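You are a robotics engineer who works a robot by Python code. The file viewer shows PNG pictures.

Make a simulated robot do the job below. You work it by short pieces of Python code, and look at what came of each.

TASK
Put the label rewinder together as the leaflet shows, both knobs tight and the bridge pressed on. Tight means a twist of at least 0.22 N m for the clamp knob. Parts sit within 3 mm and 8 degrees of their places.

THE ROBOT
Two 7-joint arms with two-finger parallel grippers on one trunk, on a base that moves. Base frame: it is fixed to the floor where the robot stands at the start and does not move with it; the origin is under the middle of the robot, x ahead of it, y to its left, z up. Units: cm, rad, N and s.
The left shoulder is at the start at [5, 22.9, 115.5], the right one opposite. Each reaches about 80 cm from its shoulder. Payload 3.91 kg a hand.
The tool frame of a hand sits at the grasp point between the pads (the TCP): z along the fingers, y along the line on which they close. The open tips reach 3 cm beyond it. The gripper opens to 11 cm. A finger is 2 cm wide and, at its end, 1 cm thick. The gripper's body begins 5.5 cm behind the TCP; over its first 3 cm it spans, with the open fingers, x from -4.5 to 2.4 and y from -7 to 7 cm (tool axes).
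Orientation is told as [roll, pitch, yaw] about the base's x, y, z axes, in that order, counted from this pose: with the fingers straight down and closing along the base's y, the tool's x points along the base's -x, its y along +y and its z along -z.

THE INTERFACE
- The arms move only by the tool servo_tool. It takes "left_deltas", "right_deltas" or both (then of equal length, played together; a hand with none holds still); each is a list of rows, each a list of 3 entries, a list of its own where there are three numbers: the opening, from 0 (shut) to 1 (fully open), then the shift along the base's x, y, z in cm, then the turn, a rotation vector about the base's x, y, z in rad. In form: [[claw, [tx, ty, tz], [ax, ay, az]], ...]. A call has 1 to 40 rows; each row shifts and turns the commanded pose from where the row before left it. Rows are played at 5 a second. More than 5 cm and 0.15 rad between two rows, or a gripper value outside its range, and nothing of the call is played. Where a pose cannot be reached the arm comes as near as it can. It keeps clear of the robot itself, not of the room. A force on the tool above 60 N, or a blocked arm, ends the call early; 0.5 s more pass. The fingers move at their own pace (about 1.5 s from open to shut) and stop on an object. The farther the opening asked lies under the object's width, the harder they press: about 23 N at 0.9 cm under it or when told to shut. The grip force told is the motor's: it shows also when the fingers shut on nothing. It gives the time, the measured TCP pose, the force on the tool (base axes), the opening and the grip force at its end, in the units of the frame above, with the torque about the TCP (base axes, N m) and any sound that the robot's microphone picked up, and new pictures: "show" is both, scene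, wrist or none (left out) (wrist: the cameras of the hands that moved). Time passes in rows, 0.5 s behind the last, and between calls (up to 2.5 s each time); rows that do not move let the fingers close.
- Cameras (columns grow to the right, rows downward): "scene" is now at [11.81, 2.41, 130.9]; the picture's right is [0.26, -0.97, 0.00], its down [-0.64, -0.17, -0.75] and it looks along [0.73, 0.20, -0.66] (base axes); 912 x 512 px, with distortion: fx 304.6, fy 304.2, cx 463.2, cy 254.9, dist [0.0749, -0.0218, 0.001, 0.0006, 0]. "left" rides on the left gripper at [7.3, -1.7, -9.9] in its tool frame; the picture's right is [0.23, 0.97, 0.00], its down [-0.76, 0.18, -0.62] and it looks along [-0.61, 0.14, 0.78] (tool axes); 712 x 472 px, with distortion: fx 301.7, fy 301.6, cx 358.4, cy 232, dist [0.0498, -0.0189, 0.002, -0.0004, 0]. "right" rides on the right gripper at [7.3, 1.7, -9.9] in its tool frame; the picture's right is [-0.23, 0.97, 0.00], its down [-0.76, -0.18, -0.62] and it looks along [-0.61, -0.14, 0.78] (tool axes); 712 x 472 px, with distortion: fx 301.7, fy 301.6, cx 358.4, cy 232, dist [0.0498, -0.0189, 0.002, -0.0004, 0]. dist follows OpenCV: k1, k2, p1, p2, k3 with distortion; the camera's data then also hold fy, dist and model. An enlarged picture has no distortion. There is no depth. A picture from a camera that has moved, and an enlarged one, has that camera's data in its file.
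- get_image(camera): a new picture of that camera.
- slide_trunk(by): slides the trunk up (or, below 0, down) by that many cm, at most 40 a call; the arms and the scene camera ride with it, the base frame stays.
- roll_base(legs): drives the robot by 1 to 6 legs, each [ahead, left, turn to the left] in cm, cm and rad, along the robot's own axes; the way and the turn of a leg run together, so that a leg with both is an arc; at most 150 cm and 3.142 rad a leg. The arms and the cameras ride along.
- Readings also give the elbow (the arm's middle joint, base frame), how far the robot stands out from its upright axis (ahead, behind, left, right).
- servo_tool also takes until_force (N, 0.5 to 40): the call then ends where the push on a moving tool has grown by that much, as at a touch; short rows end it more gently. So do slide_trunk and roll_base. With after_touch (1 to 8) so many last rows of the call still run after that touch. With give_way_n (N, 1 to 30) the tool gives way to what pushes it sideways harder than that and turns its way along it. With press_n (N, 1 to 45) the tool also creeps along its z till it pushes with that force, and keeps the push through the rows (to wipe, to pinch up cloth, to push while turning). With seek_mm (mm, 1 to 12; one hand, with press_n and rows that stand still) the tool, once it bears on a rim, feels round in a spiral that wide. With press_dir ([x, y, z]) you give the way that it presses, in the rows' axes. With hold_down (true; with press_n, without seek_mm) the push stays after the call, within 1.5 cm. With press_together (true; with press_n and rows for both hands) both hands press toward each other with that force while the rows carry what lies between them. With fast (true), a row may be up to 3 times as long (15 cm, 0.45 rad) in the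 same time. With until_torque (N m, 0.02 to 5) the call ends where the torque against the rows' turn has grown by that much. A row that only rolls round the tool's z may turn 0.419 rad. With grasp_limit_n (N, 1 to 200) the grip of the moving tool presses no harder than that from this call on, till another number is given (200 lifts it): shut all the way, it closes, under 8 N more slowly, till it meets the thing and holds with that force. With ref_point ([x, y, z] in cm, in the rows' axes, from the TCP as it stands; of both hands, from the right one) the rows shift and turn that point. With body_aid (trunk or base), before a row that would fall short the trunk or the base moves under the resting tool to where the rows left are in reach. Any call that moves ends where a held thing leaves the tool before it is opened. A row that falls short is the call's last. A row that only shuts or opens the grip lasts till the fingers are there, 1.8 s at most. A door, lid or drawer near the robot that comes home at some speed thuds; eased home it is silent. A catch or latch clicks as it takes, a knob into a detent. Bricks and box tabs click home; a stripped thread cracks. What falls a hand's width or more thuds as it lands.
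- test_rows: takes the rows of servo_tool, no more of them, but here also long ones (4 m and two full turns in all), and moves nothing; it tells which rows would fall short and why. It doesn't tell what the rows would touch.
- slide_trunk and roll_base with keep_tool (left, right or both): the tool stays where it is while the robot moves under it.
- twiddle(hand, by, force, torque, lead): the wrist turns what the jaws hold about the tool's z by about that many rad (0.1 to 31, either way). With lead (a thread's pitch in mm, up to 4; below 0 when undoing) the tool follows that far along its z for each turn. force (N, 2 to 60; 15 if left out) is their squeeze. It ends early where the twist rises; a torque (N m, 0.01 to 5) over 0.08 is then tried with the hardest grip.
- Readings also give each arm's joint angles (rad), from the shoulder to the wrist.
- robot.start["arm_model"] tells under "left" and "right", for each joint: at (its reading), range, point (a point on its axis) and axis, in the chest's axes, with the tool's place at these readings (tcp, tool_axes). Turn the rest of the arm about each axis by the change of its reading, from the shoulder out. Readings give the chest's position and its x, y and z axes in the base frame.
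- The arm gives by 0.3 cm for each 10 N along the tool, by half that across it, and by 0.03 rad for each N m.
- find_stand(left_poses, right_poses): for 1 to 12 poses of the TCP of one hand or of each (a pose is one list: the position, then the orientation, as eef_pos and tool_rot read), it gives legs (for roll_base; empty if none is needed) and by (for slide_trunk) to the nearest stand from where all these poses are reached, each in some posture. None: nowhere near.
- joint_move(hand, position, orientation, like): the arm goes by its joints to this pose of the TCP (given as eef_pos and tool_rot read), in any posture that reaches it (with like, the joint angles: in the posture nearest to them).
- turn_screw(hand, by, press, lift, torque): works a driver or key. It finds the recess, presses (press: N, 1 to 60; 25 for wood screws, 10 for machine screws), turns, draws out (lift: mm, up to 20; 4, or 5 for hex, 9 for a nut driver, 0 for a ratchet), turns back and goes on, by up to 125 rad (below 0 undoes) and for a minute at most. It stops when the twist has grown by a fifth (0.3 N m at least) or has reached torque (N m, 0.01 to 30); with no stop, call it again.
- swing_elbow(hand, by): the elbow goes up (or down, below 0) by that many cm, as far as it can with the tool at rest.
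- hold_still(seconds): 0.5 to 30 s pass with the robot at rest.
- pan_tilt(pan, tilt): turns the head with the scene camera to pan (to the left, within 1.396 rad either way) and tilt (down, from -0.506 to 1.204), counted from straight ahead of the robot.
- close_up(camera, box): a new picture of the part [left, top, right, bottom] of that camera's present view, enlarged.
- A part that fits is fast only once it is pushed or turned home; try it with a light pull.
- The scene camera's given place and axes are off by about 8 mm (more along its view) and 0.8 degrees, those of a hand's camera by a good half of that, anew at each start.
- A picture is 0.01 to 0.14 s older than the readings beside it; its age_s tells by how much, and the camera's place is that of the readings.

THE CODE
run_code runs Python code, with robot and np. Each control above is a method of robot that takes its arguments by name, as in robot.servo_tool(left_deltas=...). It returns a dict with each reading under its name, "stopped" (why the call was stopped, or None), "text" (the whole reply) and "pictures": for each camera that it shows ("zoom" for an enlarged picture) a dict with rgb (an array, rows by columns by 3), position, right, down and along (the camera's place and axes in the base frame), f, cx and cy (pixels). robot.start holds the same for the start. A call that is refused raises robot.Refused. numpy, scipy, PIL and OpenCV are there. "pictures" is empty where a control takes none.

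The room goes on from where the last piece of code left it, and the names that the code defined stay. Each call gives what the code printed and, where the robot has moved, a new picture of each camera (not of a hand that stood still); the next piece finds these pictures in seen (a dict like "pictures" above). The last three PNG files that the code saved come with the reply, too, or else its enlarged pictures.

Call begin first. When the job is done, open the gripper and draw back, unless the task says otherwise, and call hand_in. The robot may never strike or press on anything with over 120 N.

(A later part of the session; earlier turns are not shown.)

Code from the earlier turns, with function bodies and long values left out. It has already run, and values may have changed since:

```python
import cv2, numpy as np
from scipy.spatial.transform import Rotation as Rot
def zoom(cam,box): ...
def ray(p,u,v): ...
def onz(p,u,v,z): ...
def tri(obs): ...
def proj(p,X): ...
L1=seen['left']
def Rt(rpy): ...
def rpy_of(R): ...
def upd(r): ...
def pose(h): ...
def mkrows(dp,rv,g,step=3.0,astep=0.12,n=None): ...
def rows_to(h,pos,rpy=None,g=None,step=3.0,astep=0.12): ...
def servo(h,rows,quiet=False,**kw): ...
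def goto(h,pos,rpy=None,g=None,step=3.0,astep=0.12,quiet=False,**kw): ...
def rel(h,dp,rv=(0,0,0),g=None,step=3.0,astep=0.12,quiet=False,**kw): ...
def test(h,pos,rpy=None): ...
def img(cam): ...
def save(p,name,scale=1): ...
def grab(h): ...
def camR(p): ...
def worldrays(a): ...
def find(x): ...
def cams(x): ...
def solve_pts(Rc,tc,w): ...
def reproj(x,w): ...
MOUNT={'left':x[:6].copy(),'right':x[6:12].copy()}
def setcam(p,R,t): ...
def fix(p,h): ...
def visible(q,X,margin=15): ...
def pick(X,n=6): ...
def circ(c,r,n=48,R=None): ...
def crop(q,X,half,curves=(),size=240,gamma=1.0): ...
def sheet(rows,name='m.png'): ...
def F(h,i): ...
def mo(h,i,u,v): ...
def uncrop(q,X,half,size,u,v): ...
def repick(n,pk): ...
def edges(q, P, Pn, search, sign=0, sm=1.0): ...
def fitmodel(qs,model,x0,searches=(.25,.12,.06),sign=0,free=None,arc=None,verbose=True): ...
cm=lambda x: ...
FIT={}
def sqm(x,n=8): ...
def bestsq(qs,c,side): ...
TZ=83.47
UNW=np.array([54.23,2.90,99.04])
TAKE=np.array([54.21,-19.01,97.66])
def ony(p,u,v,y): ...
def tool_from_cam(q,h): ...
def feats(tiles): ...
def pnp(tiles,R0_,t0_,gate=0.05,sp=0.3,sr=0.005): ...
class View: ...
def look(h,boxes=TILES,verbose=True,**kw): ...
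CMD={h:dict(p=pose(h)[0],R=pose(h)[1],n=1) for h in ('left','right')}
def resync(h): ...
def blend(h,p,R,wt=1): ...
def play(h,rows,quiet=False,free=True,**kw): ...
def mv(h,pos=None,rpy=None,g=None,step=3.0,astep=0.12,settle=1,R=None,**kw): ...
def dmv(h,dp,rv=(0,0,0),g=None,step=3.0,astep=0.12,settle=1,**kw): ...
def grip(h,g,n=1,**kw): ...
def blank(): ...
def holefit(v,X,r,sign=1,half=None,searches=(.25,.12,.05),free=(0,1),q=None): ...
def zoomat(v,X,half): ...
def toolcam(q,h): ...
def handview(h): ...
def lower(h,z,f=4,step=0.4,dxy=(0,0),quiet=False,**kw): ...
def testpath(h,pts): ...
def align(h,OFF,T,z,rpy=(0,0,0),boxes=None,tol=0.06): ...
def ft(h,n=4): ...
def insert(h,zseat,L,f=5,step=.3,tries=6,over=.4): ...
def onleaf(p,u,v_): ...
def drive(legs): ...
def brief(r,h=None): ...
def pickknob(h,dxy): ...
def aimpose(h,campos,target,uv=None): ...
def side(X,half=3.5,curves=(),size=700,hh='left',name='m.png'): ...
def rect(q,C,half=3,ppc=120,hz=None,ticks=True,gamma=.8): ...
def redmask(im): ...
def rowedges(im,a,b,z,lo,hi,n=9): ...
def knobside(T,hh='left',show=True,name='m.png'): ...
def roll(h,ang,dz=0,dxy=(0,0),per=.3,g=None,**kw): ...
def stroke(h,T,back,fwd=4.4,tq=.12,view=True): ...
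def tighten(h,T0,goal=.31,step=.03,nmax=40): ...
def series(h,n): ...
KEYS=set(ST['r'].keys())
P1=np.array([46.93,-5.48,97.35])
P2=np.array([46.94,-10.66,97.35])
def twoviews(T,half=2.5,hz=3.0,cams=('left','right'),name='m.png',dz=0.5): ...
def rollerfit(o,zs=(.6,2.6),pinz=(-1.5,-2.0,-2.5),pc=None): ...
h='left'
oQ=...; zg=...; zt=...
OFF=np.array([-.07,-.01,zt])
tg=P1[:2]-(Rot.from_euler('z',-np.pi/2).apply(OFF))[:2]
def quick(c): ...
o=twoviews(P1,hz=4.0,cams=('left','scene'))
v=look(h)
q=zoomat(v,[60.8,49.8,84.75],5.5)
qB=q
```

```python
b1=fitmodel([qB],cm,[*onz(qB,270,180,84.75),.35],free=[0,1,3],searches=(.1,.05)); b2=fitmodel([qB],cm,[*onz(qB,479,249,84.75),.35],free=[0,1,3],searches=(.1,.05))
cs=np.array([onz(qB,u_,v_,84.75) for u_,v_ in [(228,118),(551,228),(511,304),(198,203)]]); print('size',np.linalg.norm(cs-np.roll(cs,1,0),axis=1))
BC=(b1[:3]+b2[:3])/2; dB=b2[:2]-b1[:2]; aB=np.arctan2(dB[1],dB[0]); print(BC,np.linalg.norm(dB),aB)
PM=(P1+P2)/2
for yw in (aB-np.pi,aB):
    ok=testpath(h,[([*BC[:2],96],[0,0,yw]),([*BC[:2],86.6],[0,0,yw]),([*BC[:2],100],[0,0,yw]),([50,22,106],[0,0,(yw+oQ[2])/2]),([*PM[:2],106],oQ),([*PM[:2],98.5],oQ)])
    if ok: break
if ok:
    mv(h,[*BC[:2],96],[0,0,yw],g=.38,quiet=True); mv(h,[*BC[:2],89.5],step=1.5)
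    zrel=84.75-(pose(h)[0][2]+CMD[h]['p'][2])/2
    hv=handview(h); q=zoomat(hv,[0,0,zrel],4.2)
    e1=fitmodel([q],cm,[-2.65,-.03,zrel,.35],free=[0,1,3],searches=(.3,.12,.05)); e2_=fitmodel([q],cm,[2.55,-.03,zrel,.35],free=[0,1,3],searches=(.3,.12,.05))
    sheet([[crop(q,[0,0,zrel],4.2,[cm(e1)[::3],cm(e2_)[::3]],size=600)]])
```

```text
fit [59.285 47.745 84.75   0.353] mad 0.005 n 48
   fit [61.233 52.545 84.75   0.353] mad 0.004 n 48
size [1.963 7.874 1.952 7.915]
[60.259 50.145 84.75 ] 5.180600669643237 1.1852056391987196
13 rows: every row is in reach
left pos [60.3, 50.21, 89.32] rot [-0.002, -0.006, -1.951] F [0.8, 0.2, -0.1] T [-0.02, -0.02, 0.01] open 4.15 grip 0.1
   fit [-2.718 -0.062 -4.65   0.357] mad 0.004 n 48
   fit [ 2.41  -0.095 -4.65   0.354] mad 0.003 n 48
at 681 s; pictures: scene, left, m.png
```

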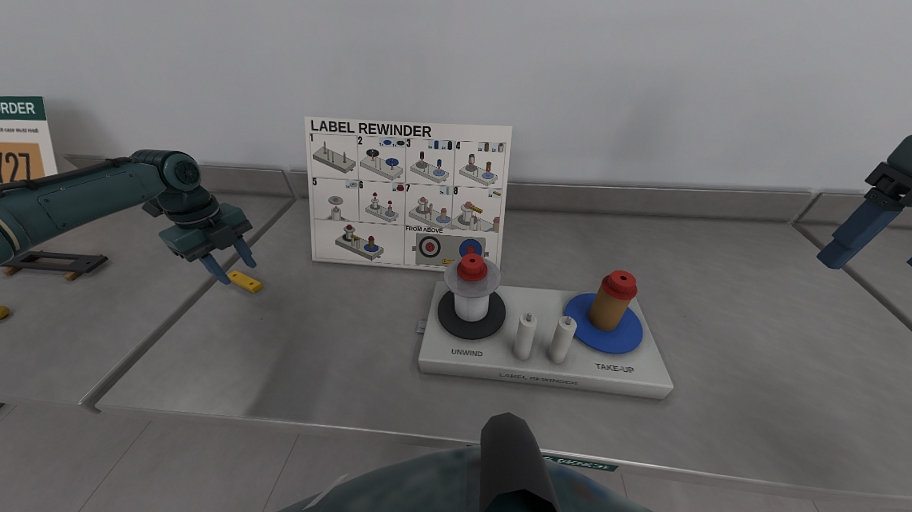

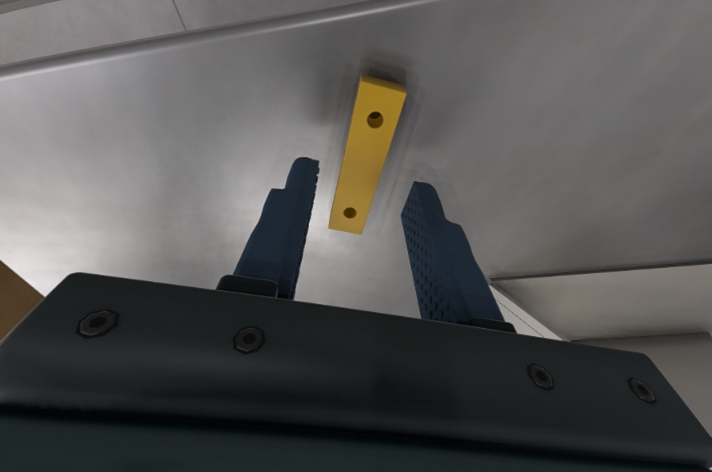

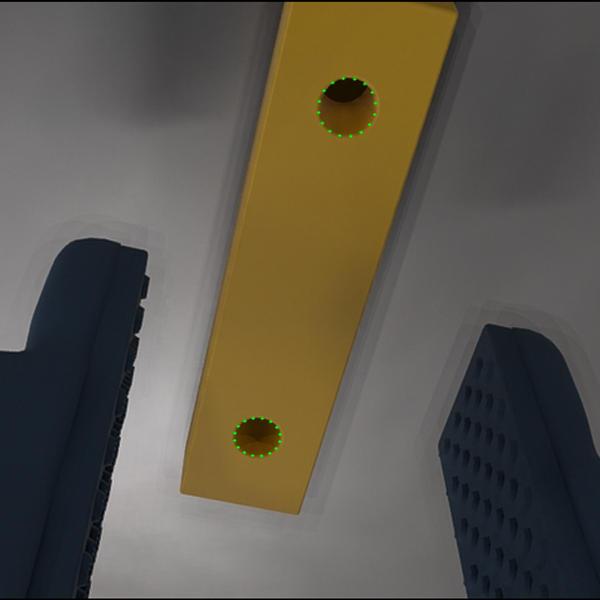

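```python
dxy=Rot.from_euler('z',yw).apply([-.05,-.05,0])[:2]
lower(h,87.4,dxy=dxy,f=4,quiet=True)
r=lower(h,86.1,step=.1,f=2.5); ztouch=r[h+'_eef_pos'][2]
if r['stopped'] and ztouch<86.75:
    dmv(h,[0,0,.15],quiet=True,free=False); grip(h,0,n=2); zg=(pose(h)[0][2]+CMD[h]['p'][2])/2
    dmv(h,[0,0,5],step=1)
    zrel=84.75-zg
    hv=handview(h); q=zoomat(hv,[-.5,0,zrel],4.5)
    e1=fitmodel([q],cm,[-2.65,-.03,zrel,.353],free=[0,1,3],searches=(.25,.12,.05)); e2_=fitmodel([q],cm,[2.5,-.03,zrel,.353],free=[0,1,3],searches=(.25,.12,.05))
    print(zg,(e1+e2_)/2,e2_-e1)
    sheet([[crop(q,[-.5,0,zrel],4.5,[cm(e1)[::3],cm(e2_)[::3]],size=600)]])
```

```text
left pos [60.41, 50.25, 86.49] rot [-0.002, -0.006, -1.951] F [-0.2, -0.5, 0.6] T [-0.01, 0.01, 0.02] open 4.15 grip 0.0
  >> stopped in row 13 (left hand): the force on the tool changed by as much as was asked; the commanded pose now lies on the row's line, as far along as the tool got
left pos [60.29, 50.34, 86.54] rot [-0.002, -0.006, -1.96] F [0.6, 0.9, 0.3] T [0.0, -0.03, 0.0] open 1.89 grip 22.4
left pos [60.38, 50.23, 91.52] rot [-0.002, -0.006, -1.96] F [-0.1, -1.2, -0.3] T [-0.02, 0.01, -0.02] open 1.89 grip 22.9
   fit [-2.753 -0.036 -1.84   0.356] mad 0.004 n 48
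   fit [ 2.361 -0.133 -1.84   0.427] mad 0.011 n 30
86.59 [-0.196 -0.085 -1.84   0.391] [ 5.114 -0.097  0.     0.071]
at 688 s; pictures: scene, left, m.png
```

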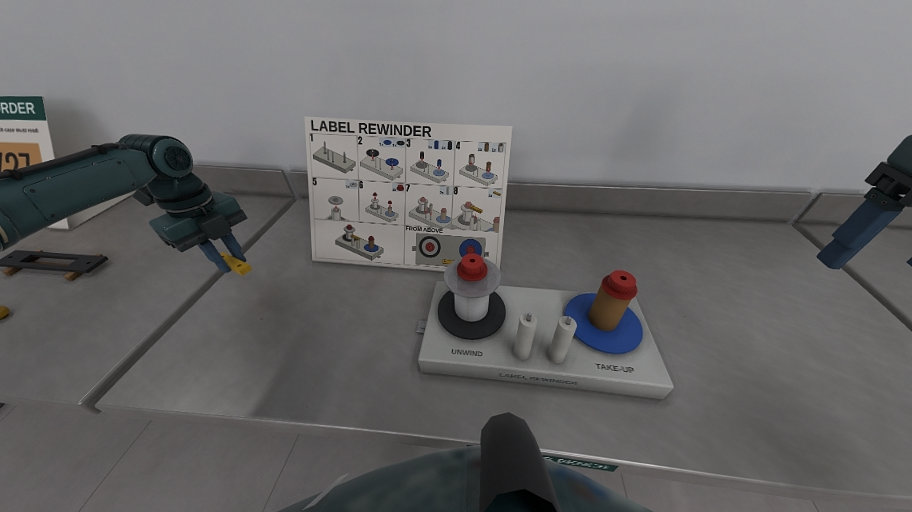

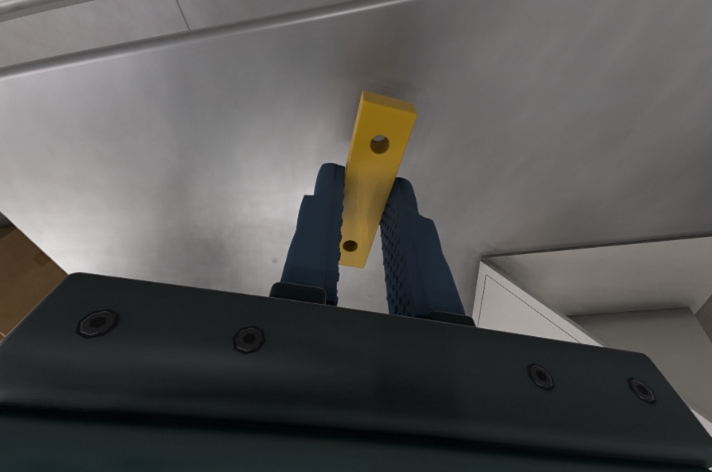

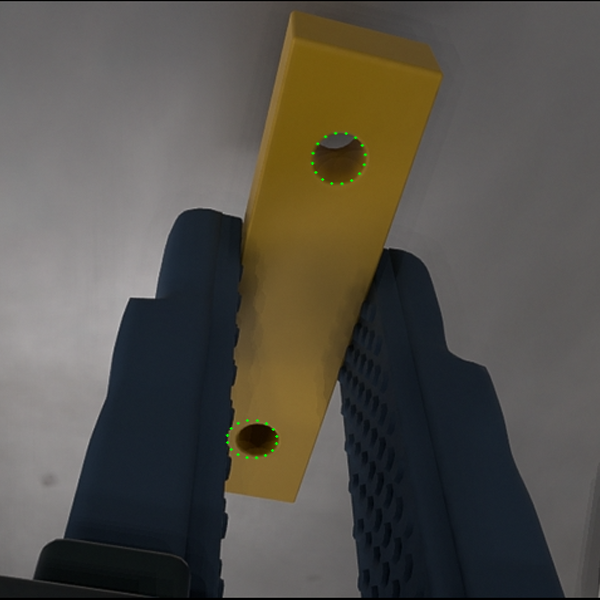

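```python
oQ=[0,-.004,-np.pi/2+.002]
mv(h,[*BC[:2],102],quiet=True); mv(h,[50,22,106],[0,0,-1.75],quiet=True); mv(h,[46.94,-8.15,106],oQ,quiet=True); mv(h,[46.94,-8.15,100.9],oQ,step=1.0)
def bridgeviews():
    out=[]
    for c,T in (('left',P1),('scene',P1),('scene',P2)):
        sv=quick(c); C=np.array(T)+[0,0,-.5]; q=zoomat(sv,C,4.5); out.append(rect(q,C,2.0,hz=4.0))
    save(np.hstack([o[0] for o in out]),'m.png'); print([o[3] for o in out]); return out
o=bridgeviews()
```

```text
left pos [46.97, -8.11, 100.9] rot [-0.003, -0.007, -1.571] F [-0.1, -0.1, -0.1] T [0.01, -0.04, 0.02] open 1.89 grip 22.5
[array([-0.921, -0.389,  0.   ]), array([-0.228, -0.974,  0.   ]), array([-0.4  , -0.917,  0.   ])]
at 697 s; pictures: scene, left, m.png
```

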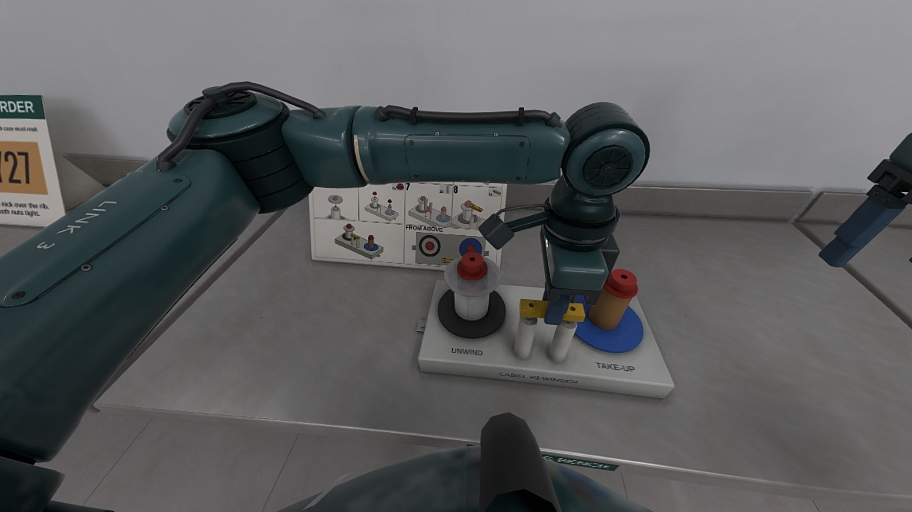

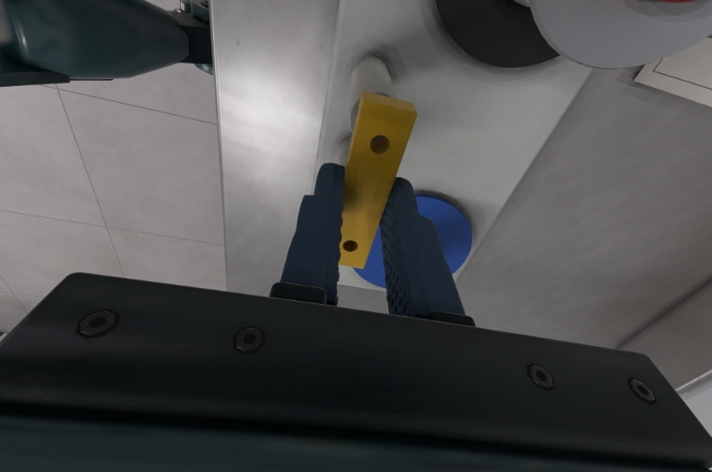

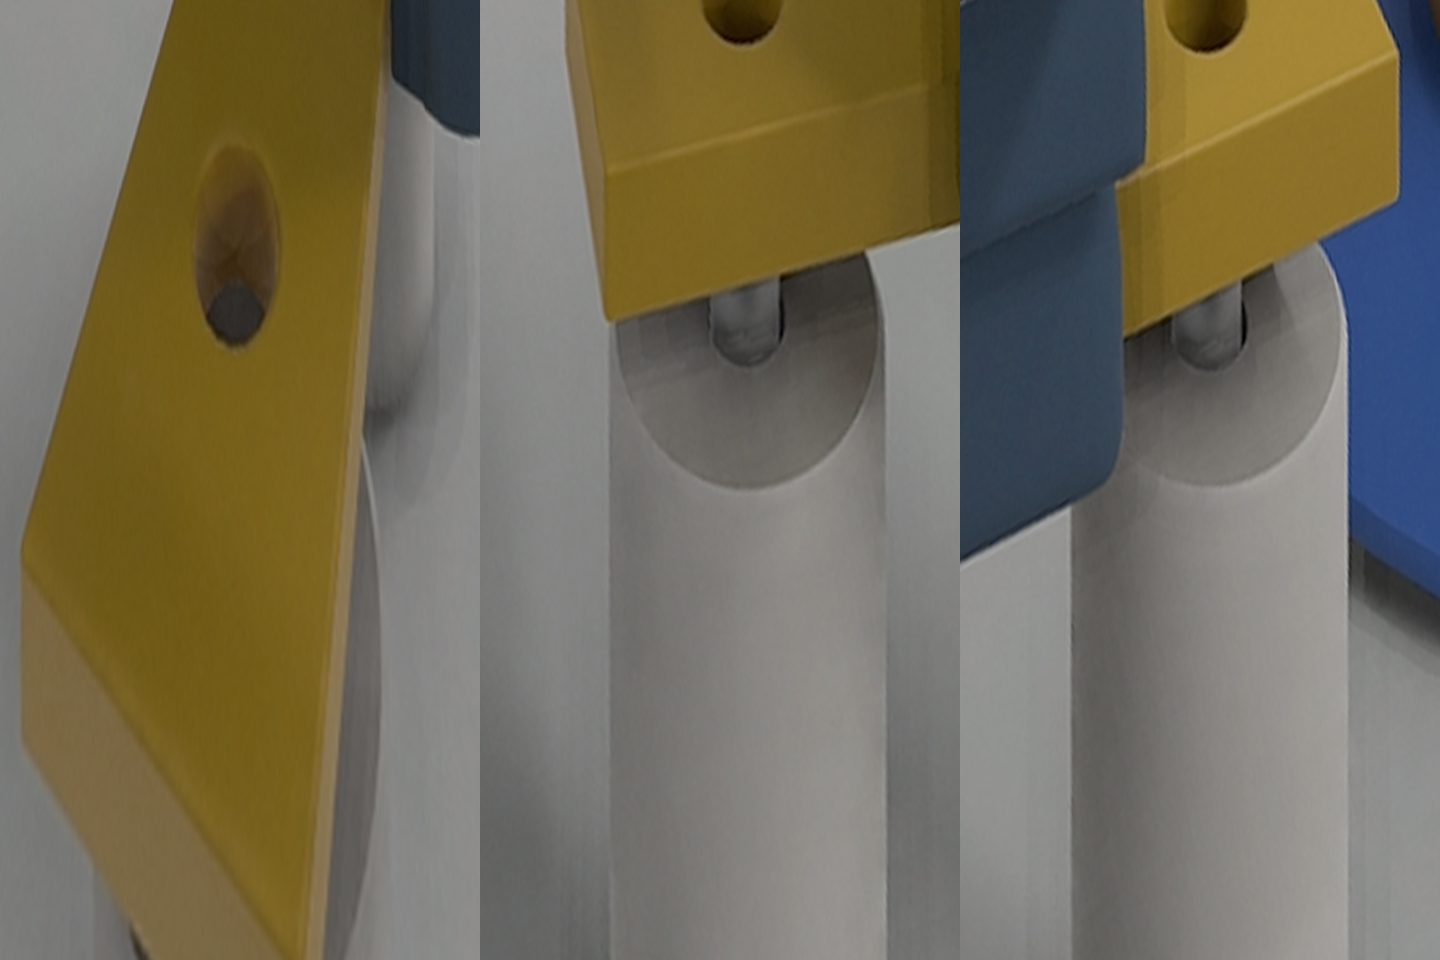

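```python
lower(h,100.7,dxy=(-.03,0),quiet=True,step=.1)
r=lower(h,99.2,f=5,step=.08); print(ft(h,2))
o=bridgeviews()
```

```text
left pos [47.04, -8.22, 99.44] rot [-0.003, -0.007, -1.571] F [0.1, -1.3, 0.5] T [0.01, 0.02, 0.03] open 1.89 grip 23.2
  >> heard: snap
  >> stopped in row 19 (left hand): the force on the tool changed by as much as was asked; the commanded pose now lies on the row's line, as far along as the tool got
(array([ 0.035, -0.655,  0.585]), array([0.015, 0.   , 0.005]))
[array([-0.919, -0.395,  0.   ]), array([-0.228, -0.974,  0.   ]), array([-0.4  , -0.917,  0.   ])]
at 703 s; pictures: scene, left, m.png
```

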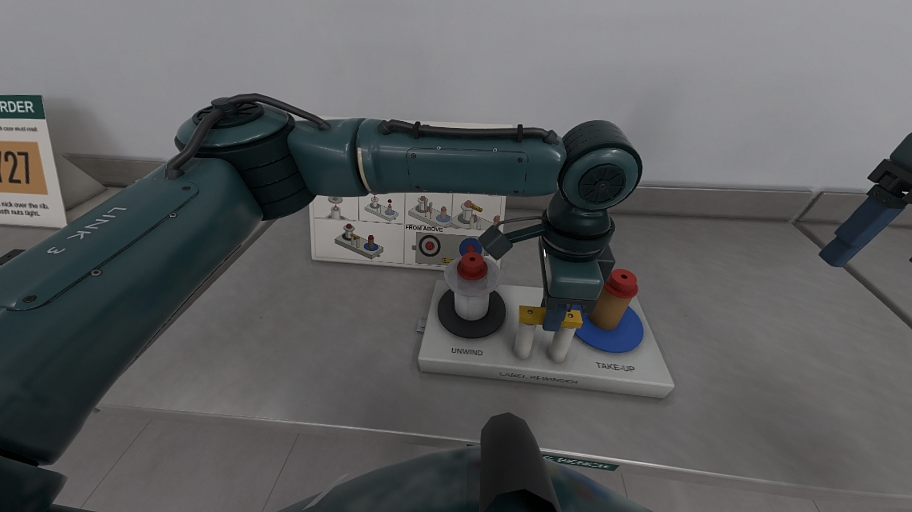

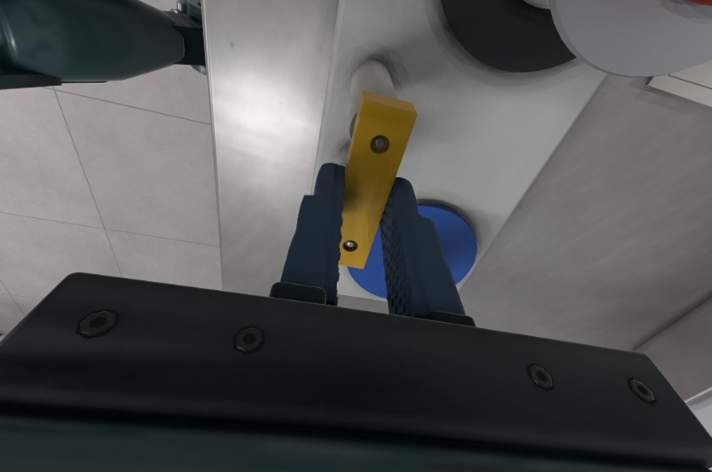

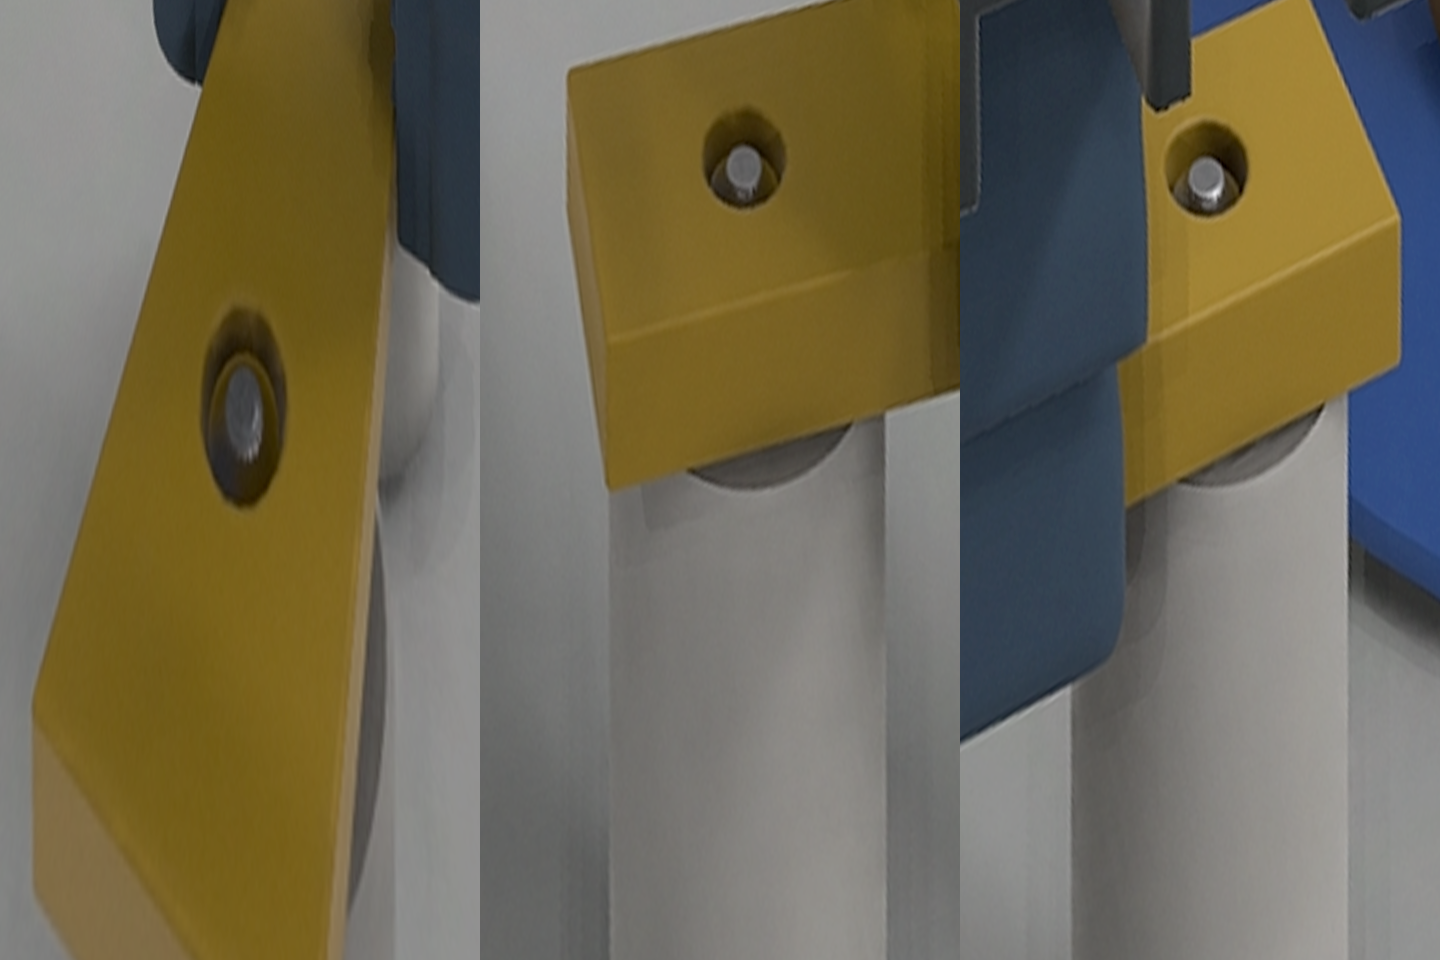

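```python
print([k for k in r if k not in KEYS])
r=lower(h,98.6,f=15,step=.06); print(ft(h,2)); z0=pose(h)[0][2]
oA=bridgeviews()
r=lower(h,CMD[h]['p'][2]+.45,f=4,step=.05); print(ft(h,2))
oB=bridgeviews()
save(np.hstack([oA[1][0][:600],oB[1][0][:600],oA[2][0][:600],oB[2][0][:600]]),'m.png')
```

```text
["left joints allow a turn about the tool's z of", 'heard', 'stopped in row 19 (left hand)']
left pos [47.03, -8.22, 99.43] rot [0.003, -0.006, -1.568] F [0.1, -0.4, -0.5] T [-0.01, 0.01, -0.03] open 1.89 grip 22.4
  >> stopped in row 14 (left hand): the force on the tool changed by as much as was asked; the commanded pose now lies on the row's line, as far along as the tool got
(array([ 0.085, -0.125, -0.155]), array([-0.005, -0.005, -0.05 ]))
[array([-0.907, -0.421,  0.   ]), array([-0.229, -0.974,  0.   ]), array([-0.4  , -0.916,  0.   ])]
left pos [47.03, -8.22, 99.43] rot [0.003, -0.006, -1.568] F [-0.5, -2.9, 0.2] T [0.03, 0.03, -0.03] open 1.89 grip 22.5
  >> stopped in row 5 (left hand): the force on the tool changed by as much as was asked; the commanded pose now lies on the row's line, as far along as the tool got
(array([ 0.67 , -2.775,  0.   ]), array([-0.055,  0.03 , -0.03 ]))
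[array([-0.908, -0.419,  0.   ]), array([-0.227, -0.974,  0.   ]), array([-0.399, -0.917,  0.   ])]
at 710 s; pictures: scene, m.png
```

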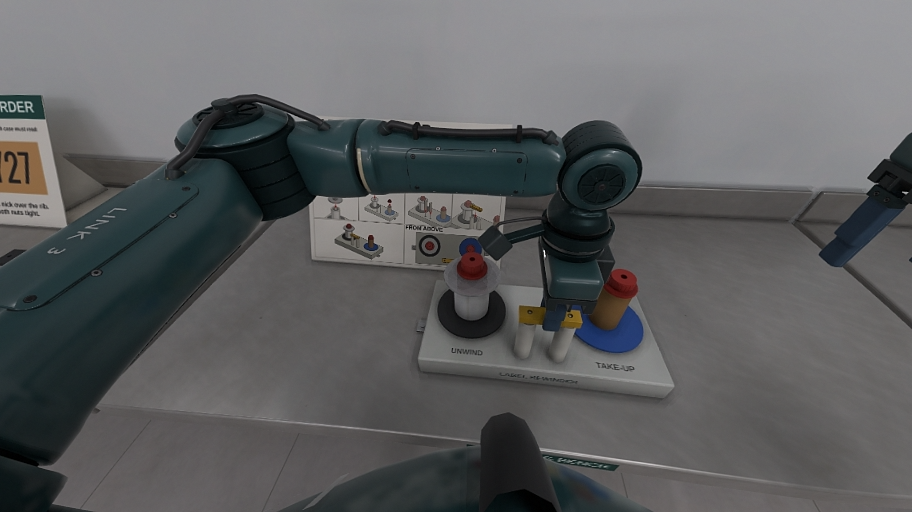

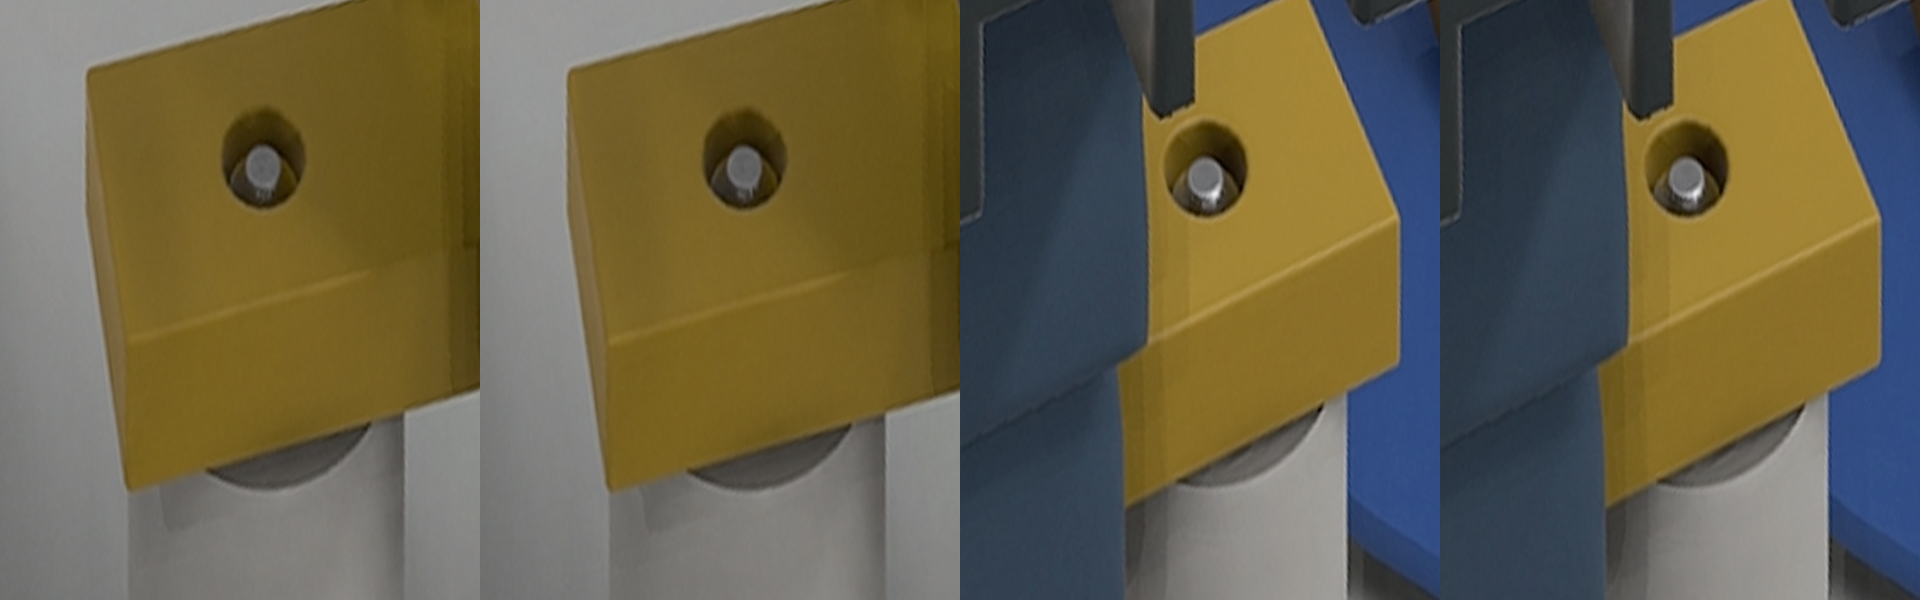

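```python
grip(h,.36,n=2,quiet=True); resync(h)
dmv(h,[0,0,8],step=1.5,quiet=True)
mv(h,[48,14,109],[0,-.2,-1.2],g=1.0,quiet=True)
pl,ol=aimpose('left',[30,26,100],[51,-7,94]); print(pl,ol)
if testpath(h,[(pl+[0,0,4],ol),(pl,ol)]):
    mv(h,pl+[0,0,4],ol,quiet=True); mv(h,pl,ol)
    sv=quick(h); ims=[]
    for T in ([*UNW[:2],93.8],[*PM[:2],93.8],[*TAKE[:2],93.8]):
        q=zoomat(sv,T,8); ims.append(rect(q,T,6.5,ppc=48,hz=7.5)[0])
    save(np.hstack(ims),'m1.png')
save(zoom('scene',[400,215,690,400]),'m2.png')
```

```text
[ 36.628  16.887 101.909] [ 0.    -1.087 -1.106]
3 rows: left hand would fall short: row 2, 3 (row 2: joint 4 at its end (1 is at the shoulder); short by 4.9 cm and 0.349 rad; the last pose is in reach with the trunk moved by 10.0 cm; with body_aid the robot looks for a place from which the rows are in reach)
at 715 s; pictures: scene, left, m2.png
```

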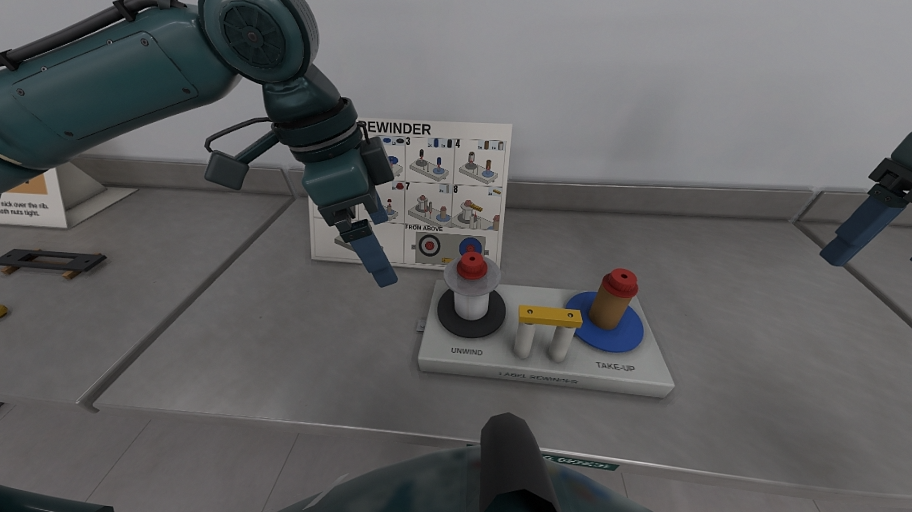

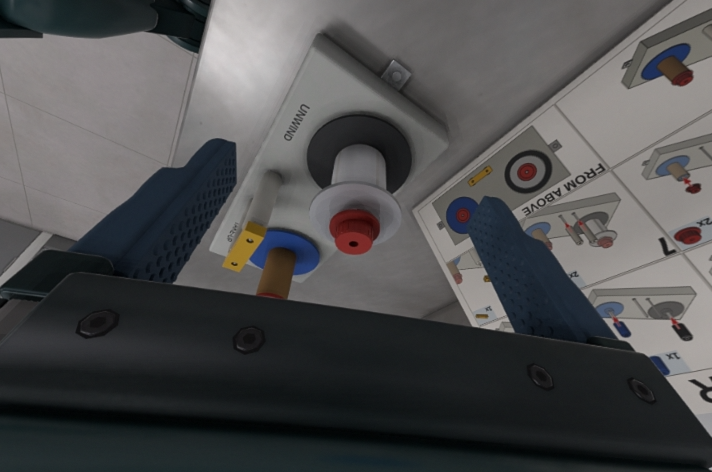

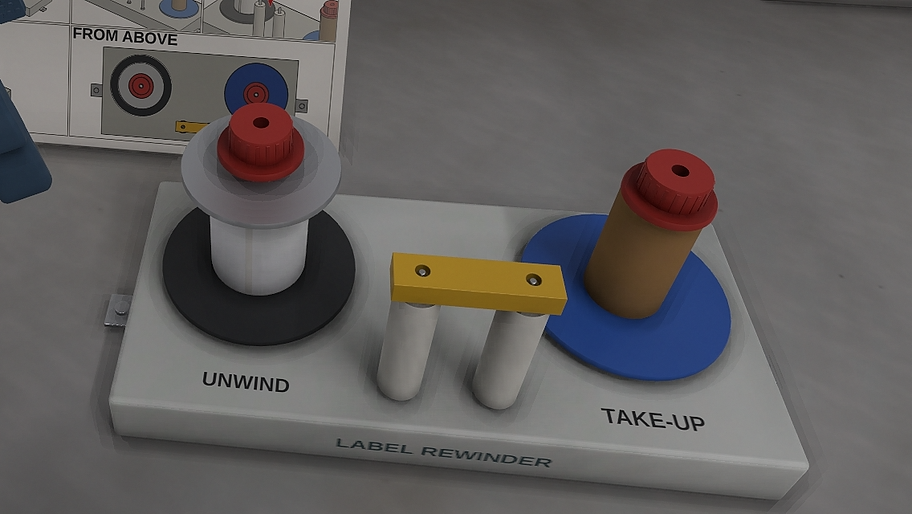

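```python
pl,ol=aimpose('left',[38,34,97.5],[51,-6,94]); print(pl,ol)
if testpath(h,[(pl+[0,0,5],ol),(pl,ol)]):
    mv(h,pl+[0,0,5],ol,quiet=True); mv(h,pl,ol)
    sv=quick(h); ims=[]
    for T in ([*UNW[:2],93.8],[*PM[:2],93.8]):
        q=zoomat(sv,T,8); ims.append(rect(q,T,6.5,ppc=60,hz=7.5)[0])
    save(np.hstack(ims),'m1.png')
```

```text
[ 42.116  23.679 100.177] [ 0.    -1.157 -1.358]
3 rows: every row is in reach
left pos [42.1, 23.62, 100.19] rot [0.001, -1.162, -1.354] F [0.3, -0.9, 1.0] T [0.0, 0.0, -0.04] open 11.01 grip 0.2
at 718 s; pictures: scene, left, m1.png
```

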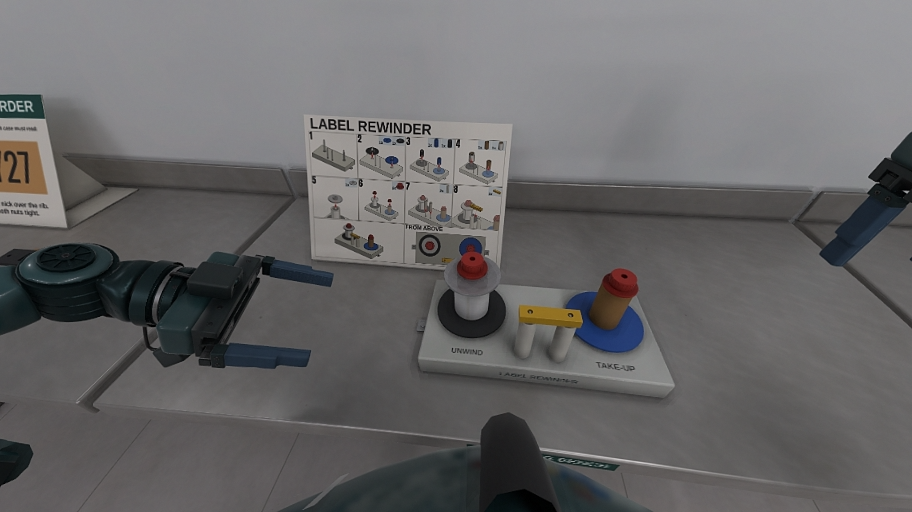

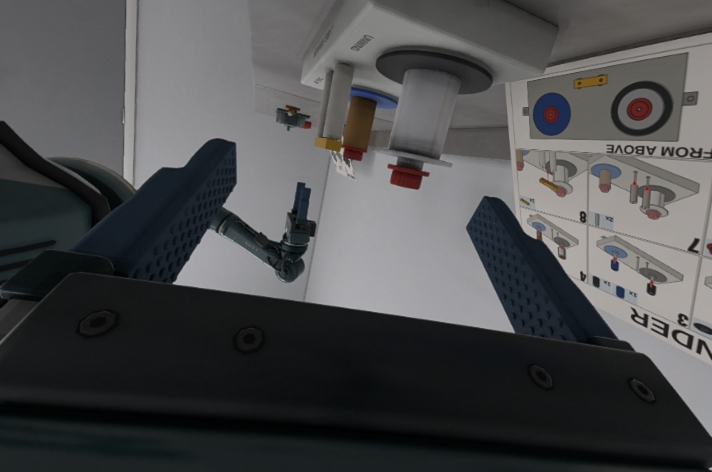

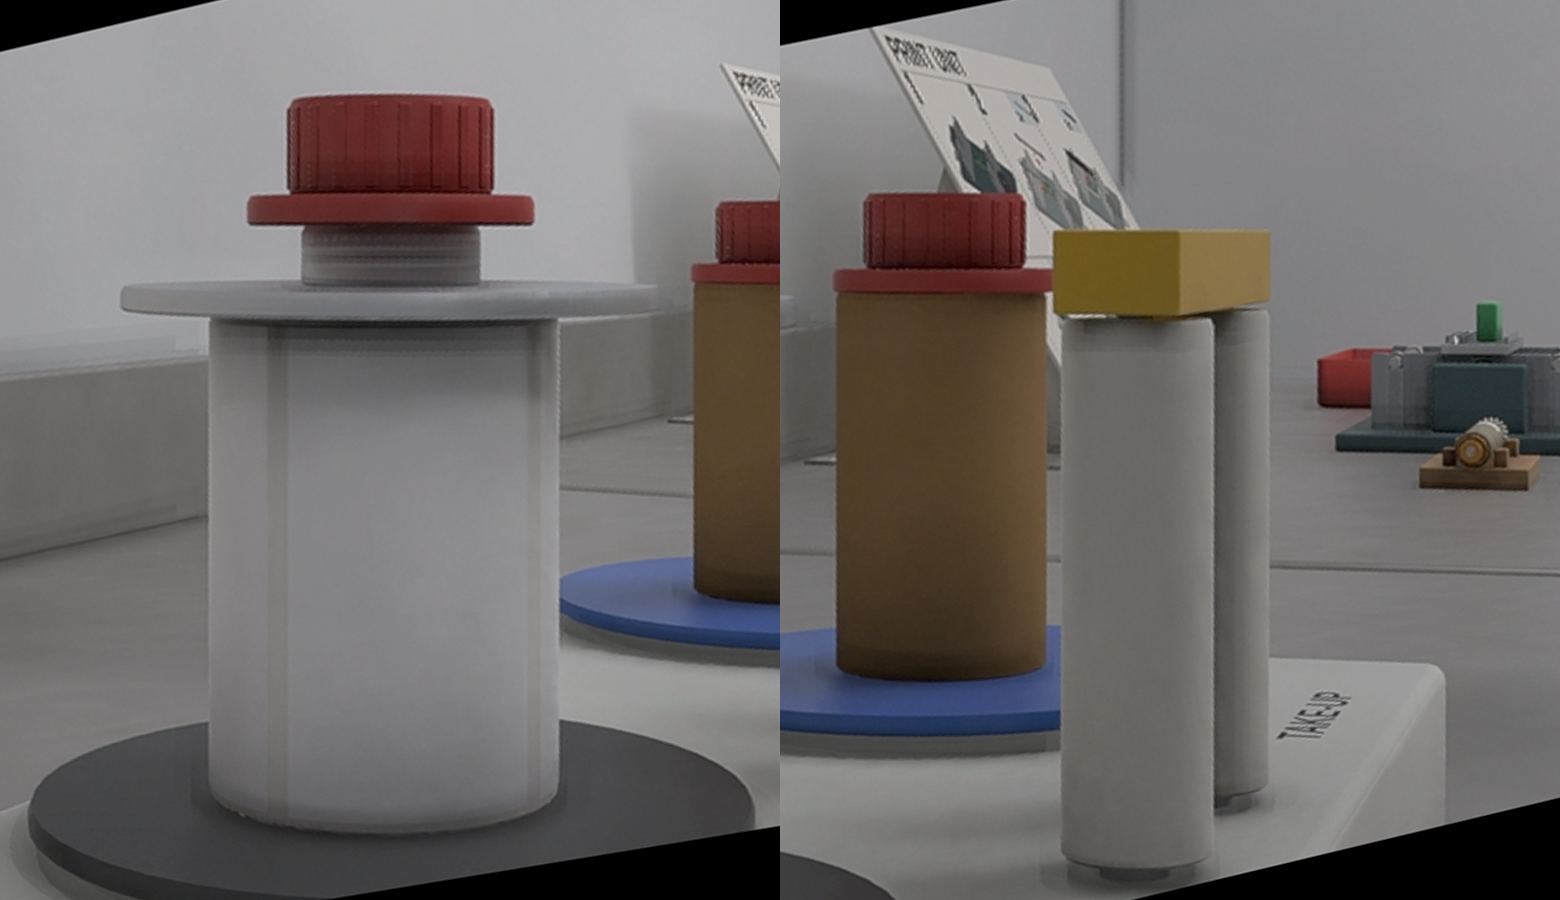

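```python
if testpath('left',[([44,30,108],[0,-.6,-.8]),([44,36,112],[0,0,0])]):
    mv('left',[44,30,108],[0,-.6,-.8],quiet=True); mv('left',[44,36,112],[0,0,0],g=1.0)
if testpath('right',[([44,-42,112],[0,0,0])]): mv('right',[44,-42,112],[0,0,0],g=1.0)
v=look('left')
r=upd(robot.pan_tilt(pan=0.9,tilt=0.72)); save(r['pictures']['scene'],'m1.png')
r=upd(robot.pan_tilt(pan=0.0,tilt=0.72)); r=upd(robot.hold_still(seconds=2)); brief(r)
save(zoom('scene',[370,215,660,400]),'m2.png')
```

```text
4 rows: every row is in reach
left pos [44.1, 36.04, 111.92] rot [-0.001, 0.003, 0.004] F [-1.4, -0.8, 0.0] T [0.01, 0.02, 0.01] open 11.01 grip 0.1
1 rows: every row is in reach
right pos [44.12, -42.04, 112.02] rot [-0.003, 0.002, 0.005] F [-0.3, -0.7, 0.3] T [-0.02, 0.0, 0.01] open 11.0 grip 0.0
look left n 50 tcp [ 44.131  35.978 111.928] rpy [-0.     0.003  0.002] tcp-read [-0.009 -0.052  0.018] cam-raw [ 0.048 -0.06   0.03 ] sd [0.046 0.035 0.027]
left pos [44.12, 36.03, 111.93] rot [-0.001, 0.001, 0.002] F [-1.2, -0.6, 0.5] T [0.03, -0.04, 0.03] open 11.01 grip 0.0
right pos [44.12, -42.04, 112.0] rot [-0.003, 0.003, 0.005] F [0.0, -0.1, -0.7] T [0.01, 0.0, 0.0] open 11.0 grip 0.1
at 728 s; pictures: scene, right, left, m1.png, m2.png
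```

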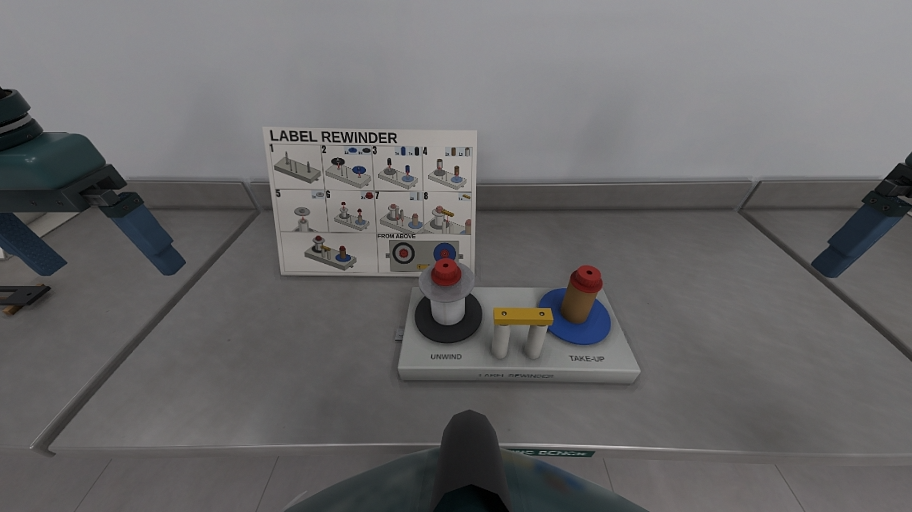

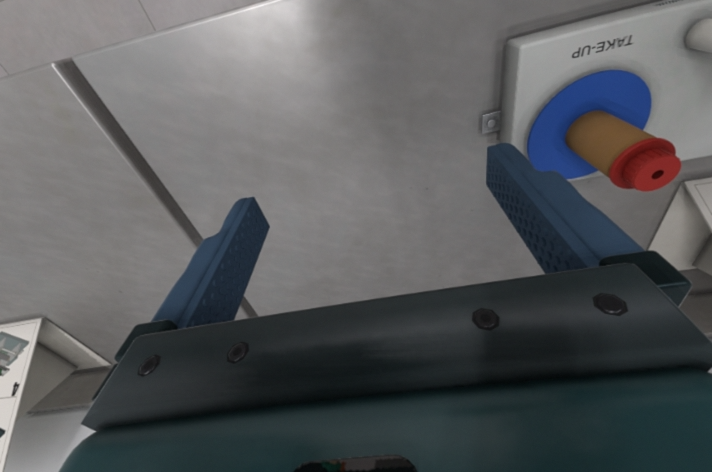

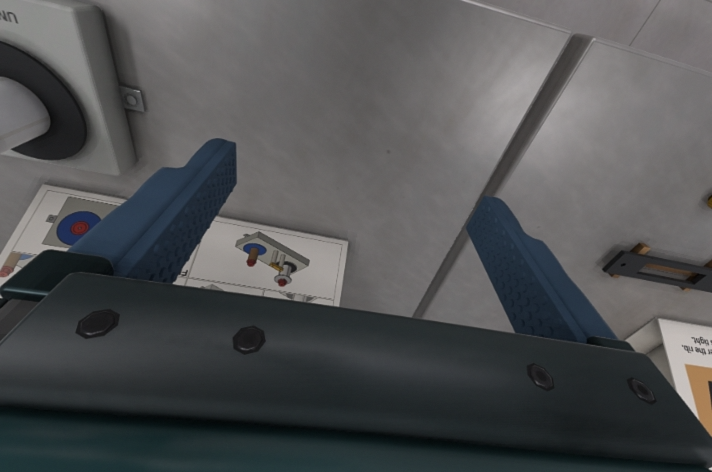

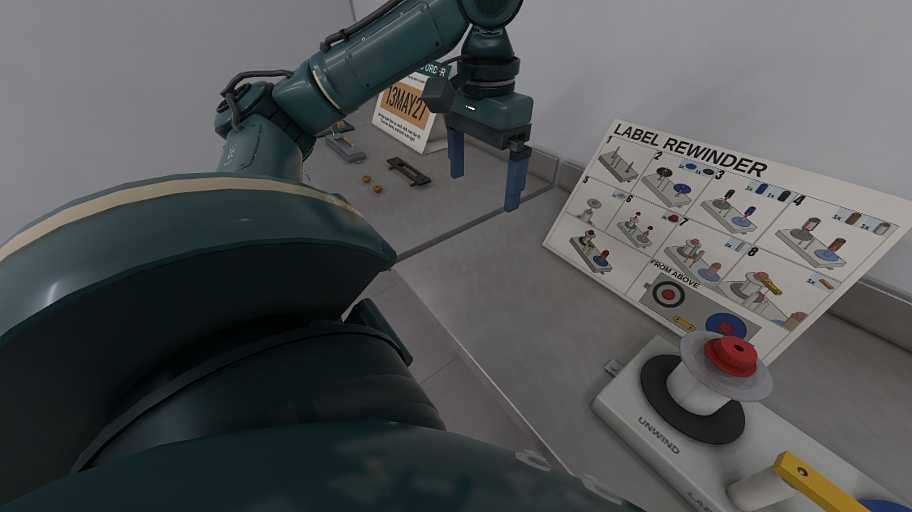

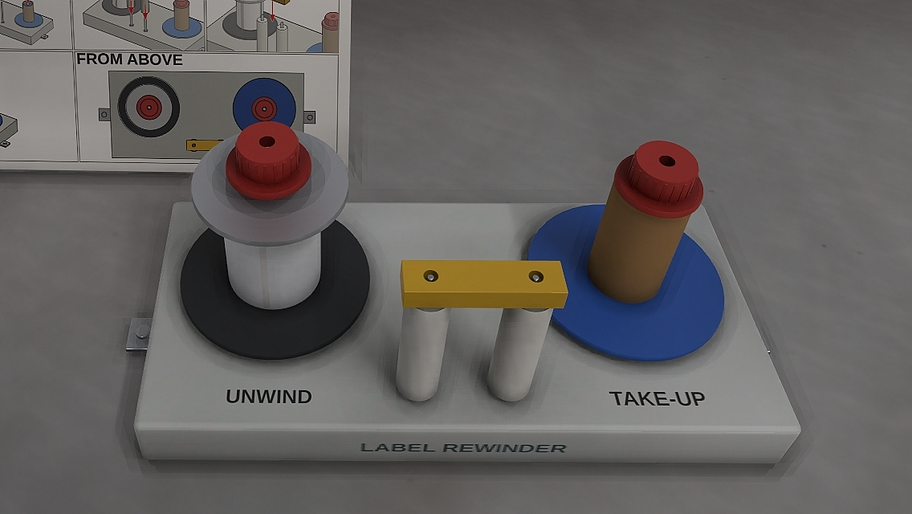

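Request:
hand_in()

```text
Handed in.
```

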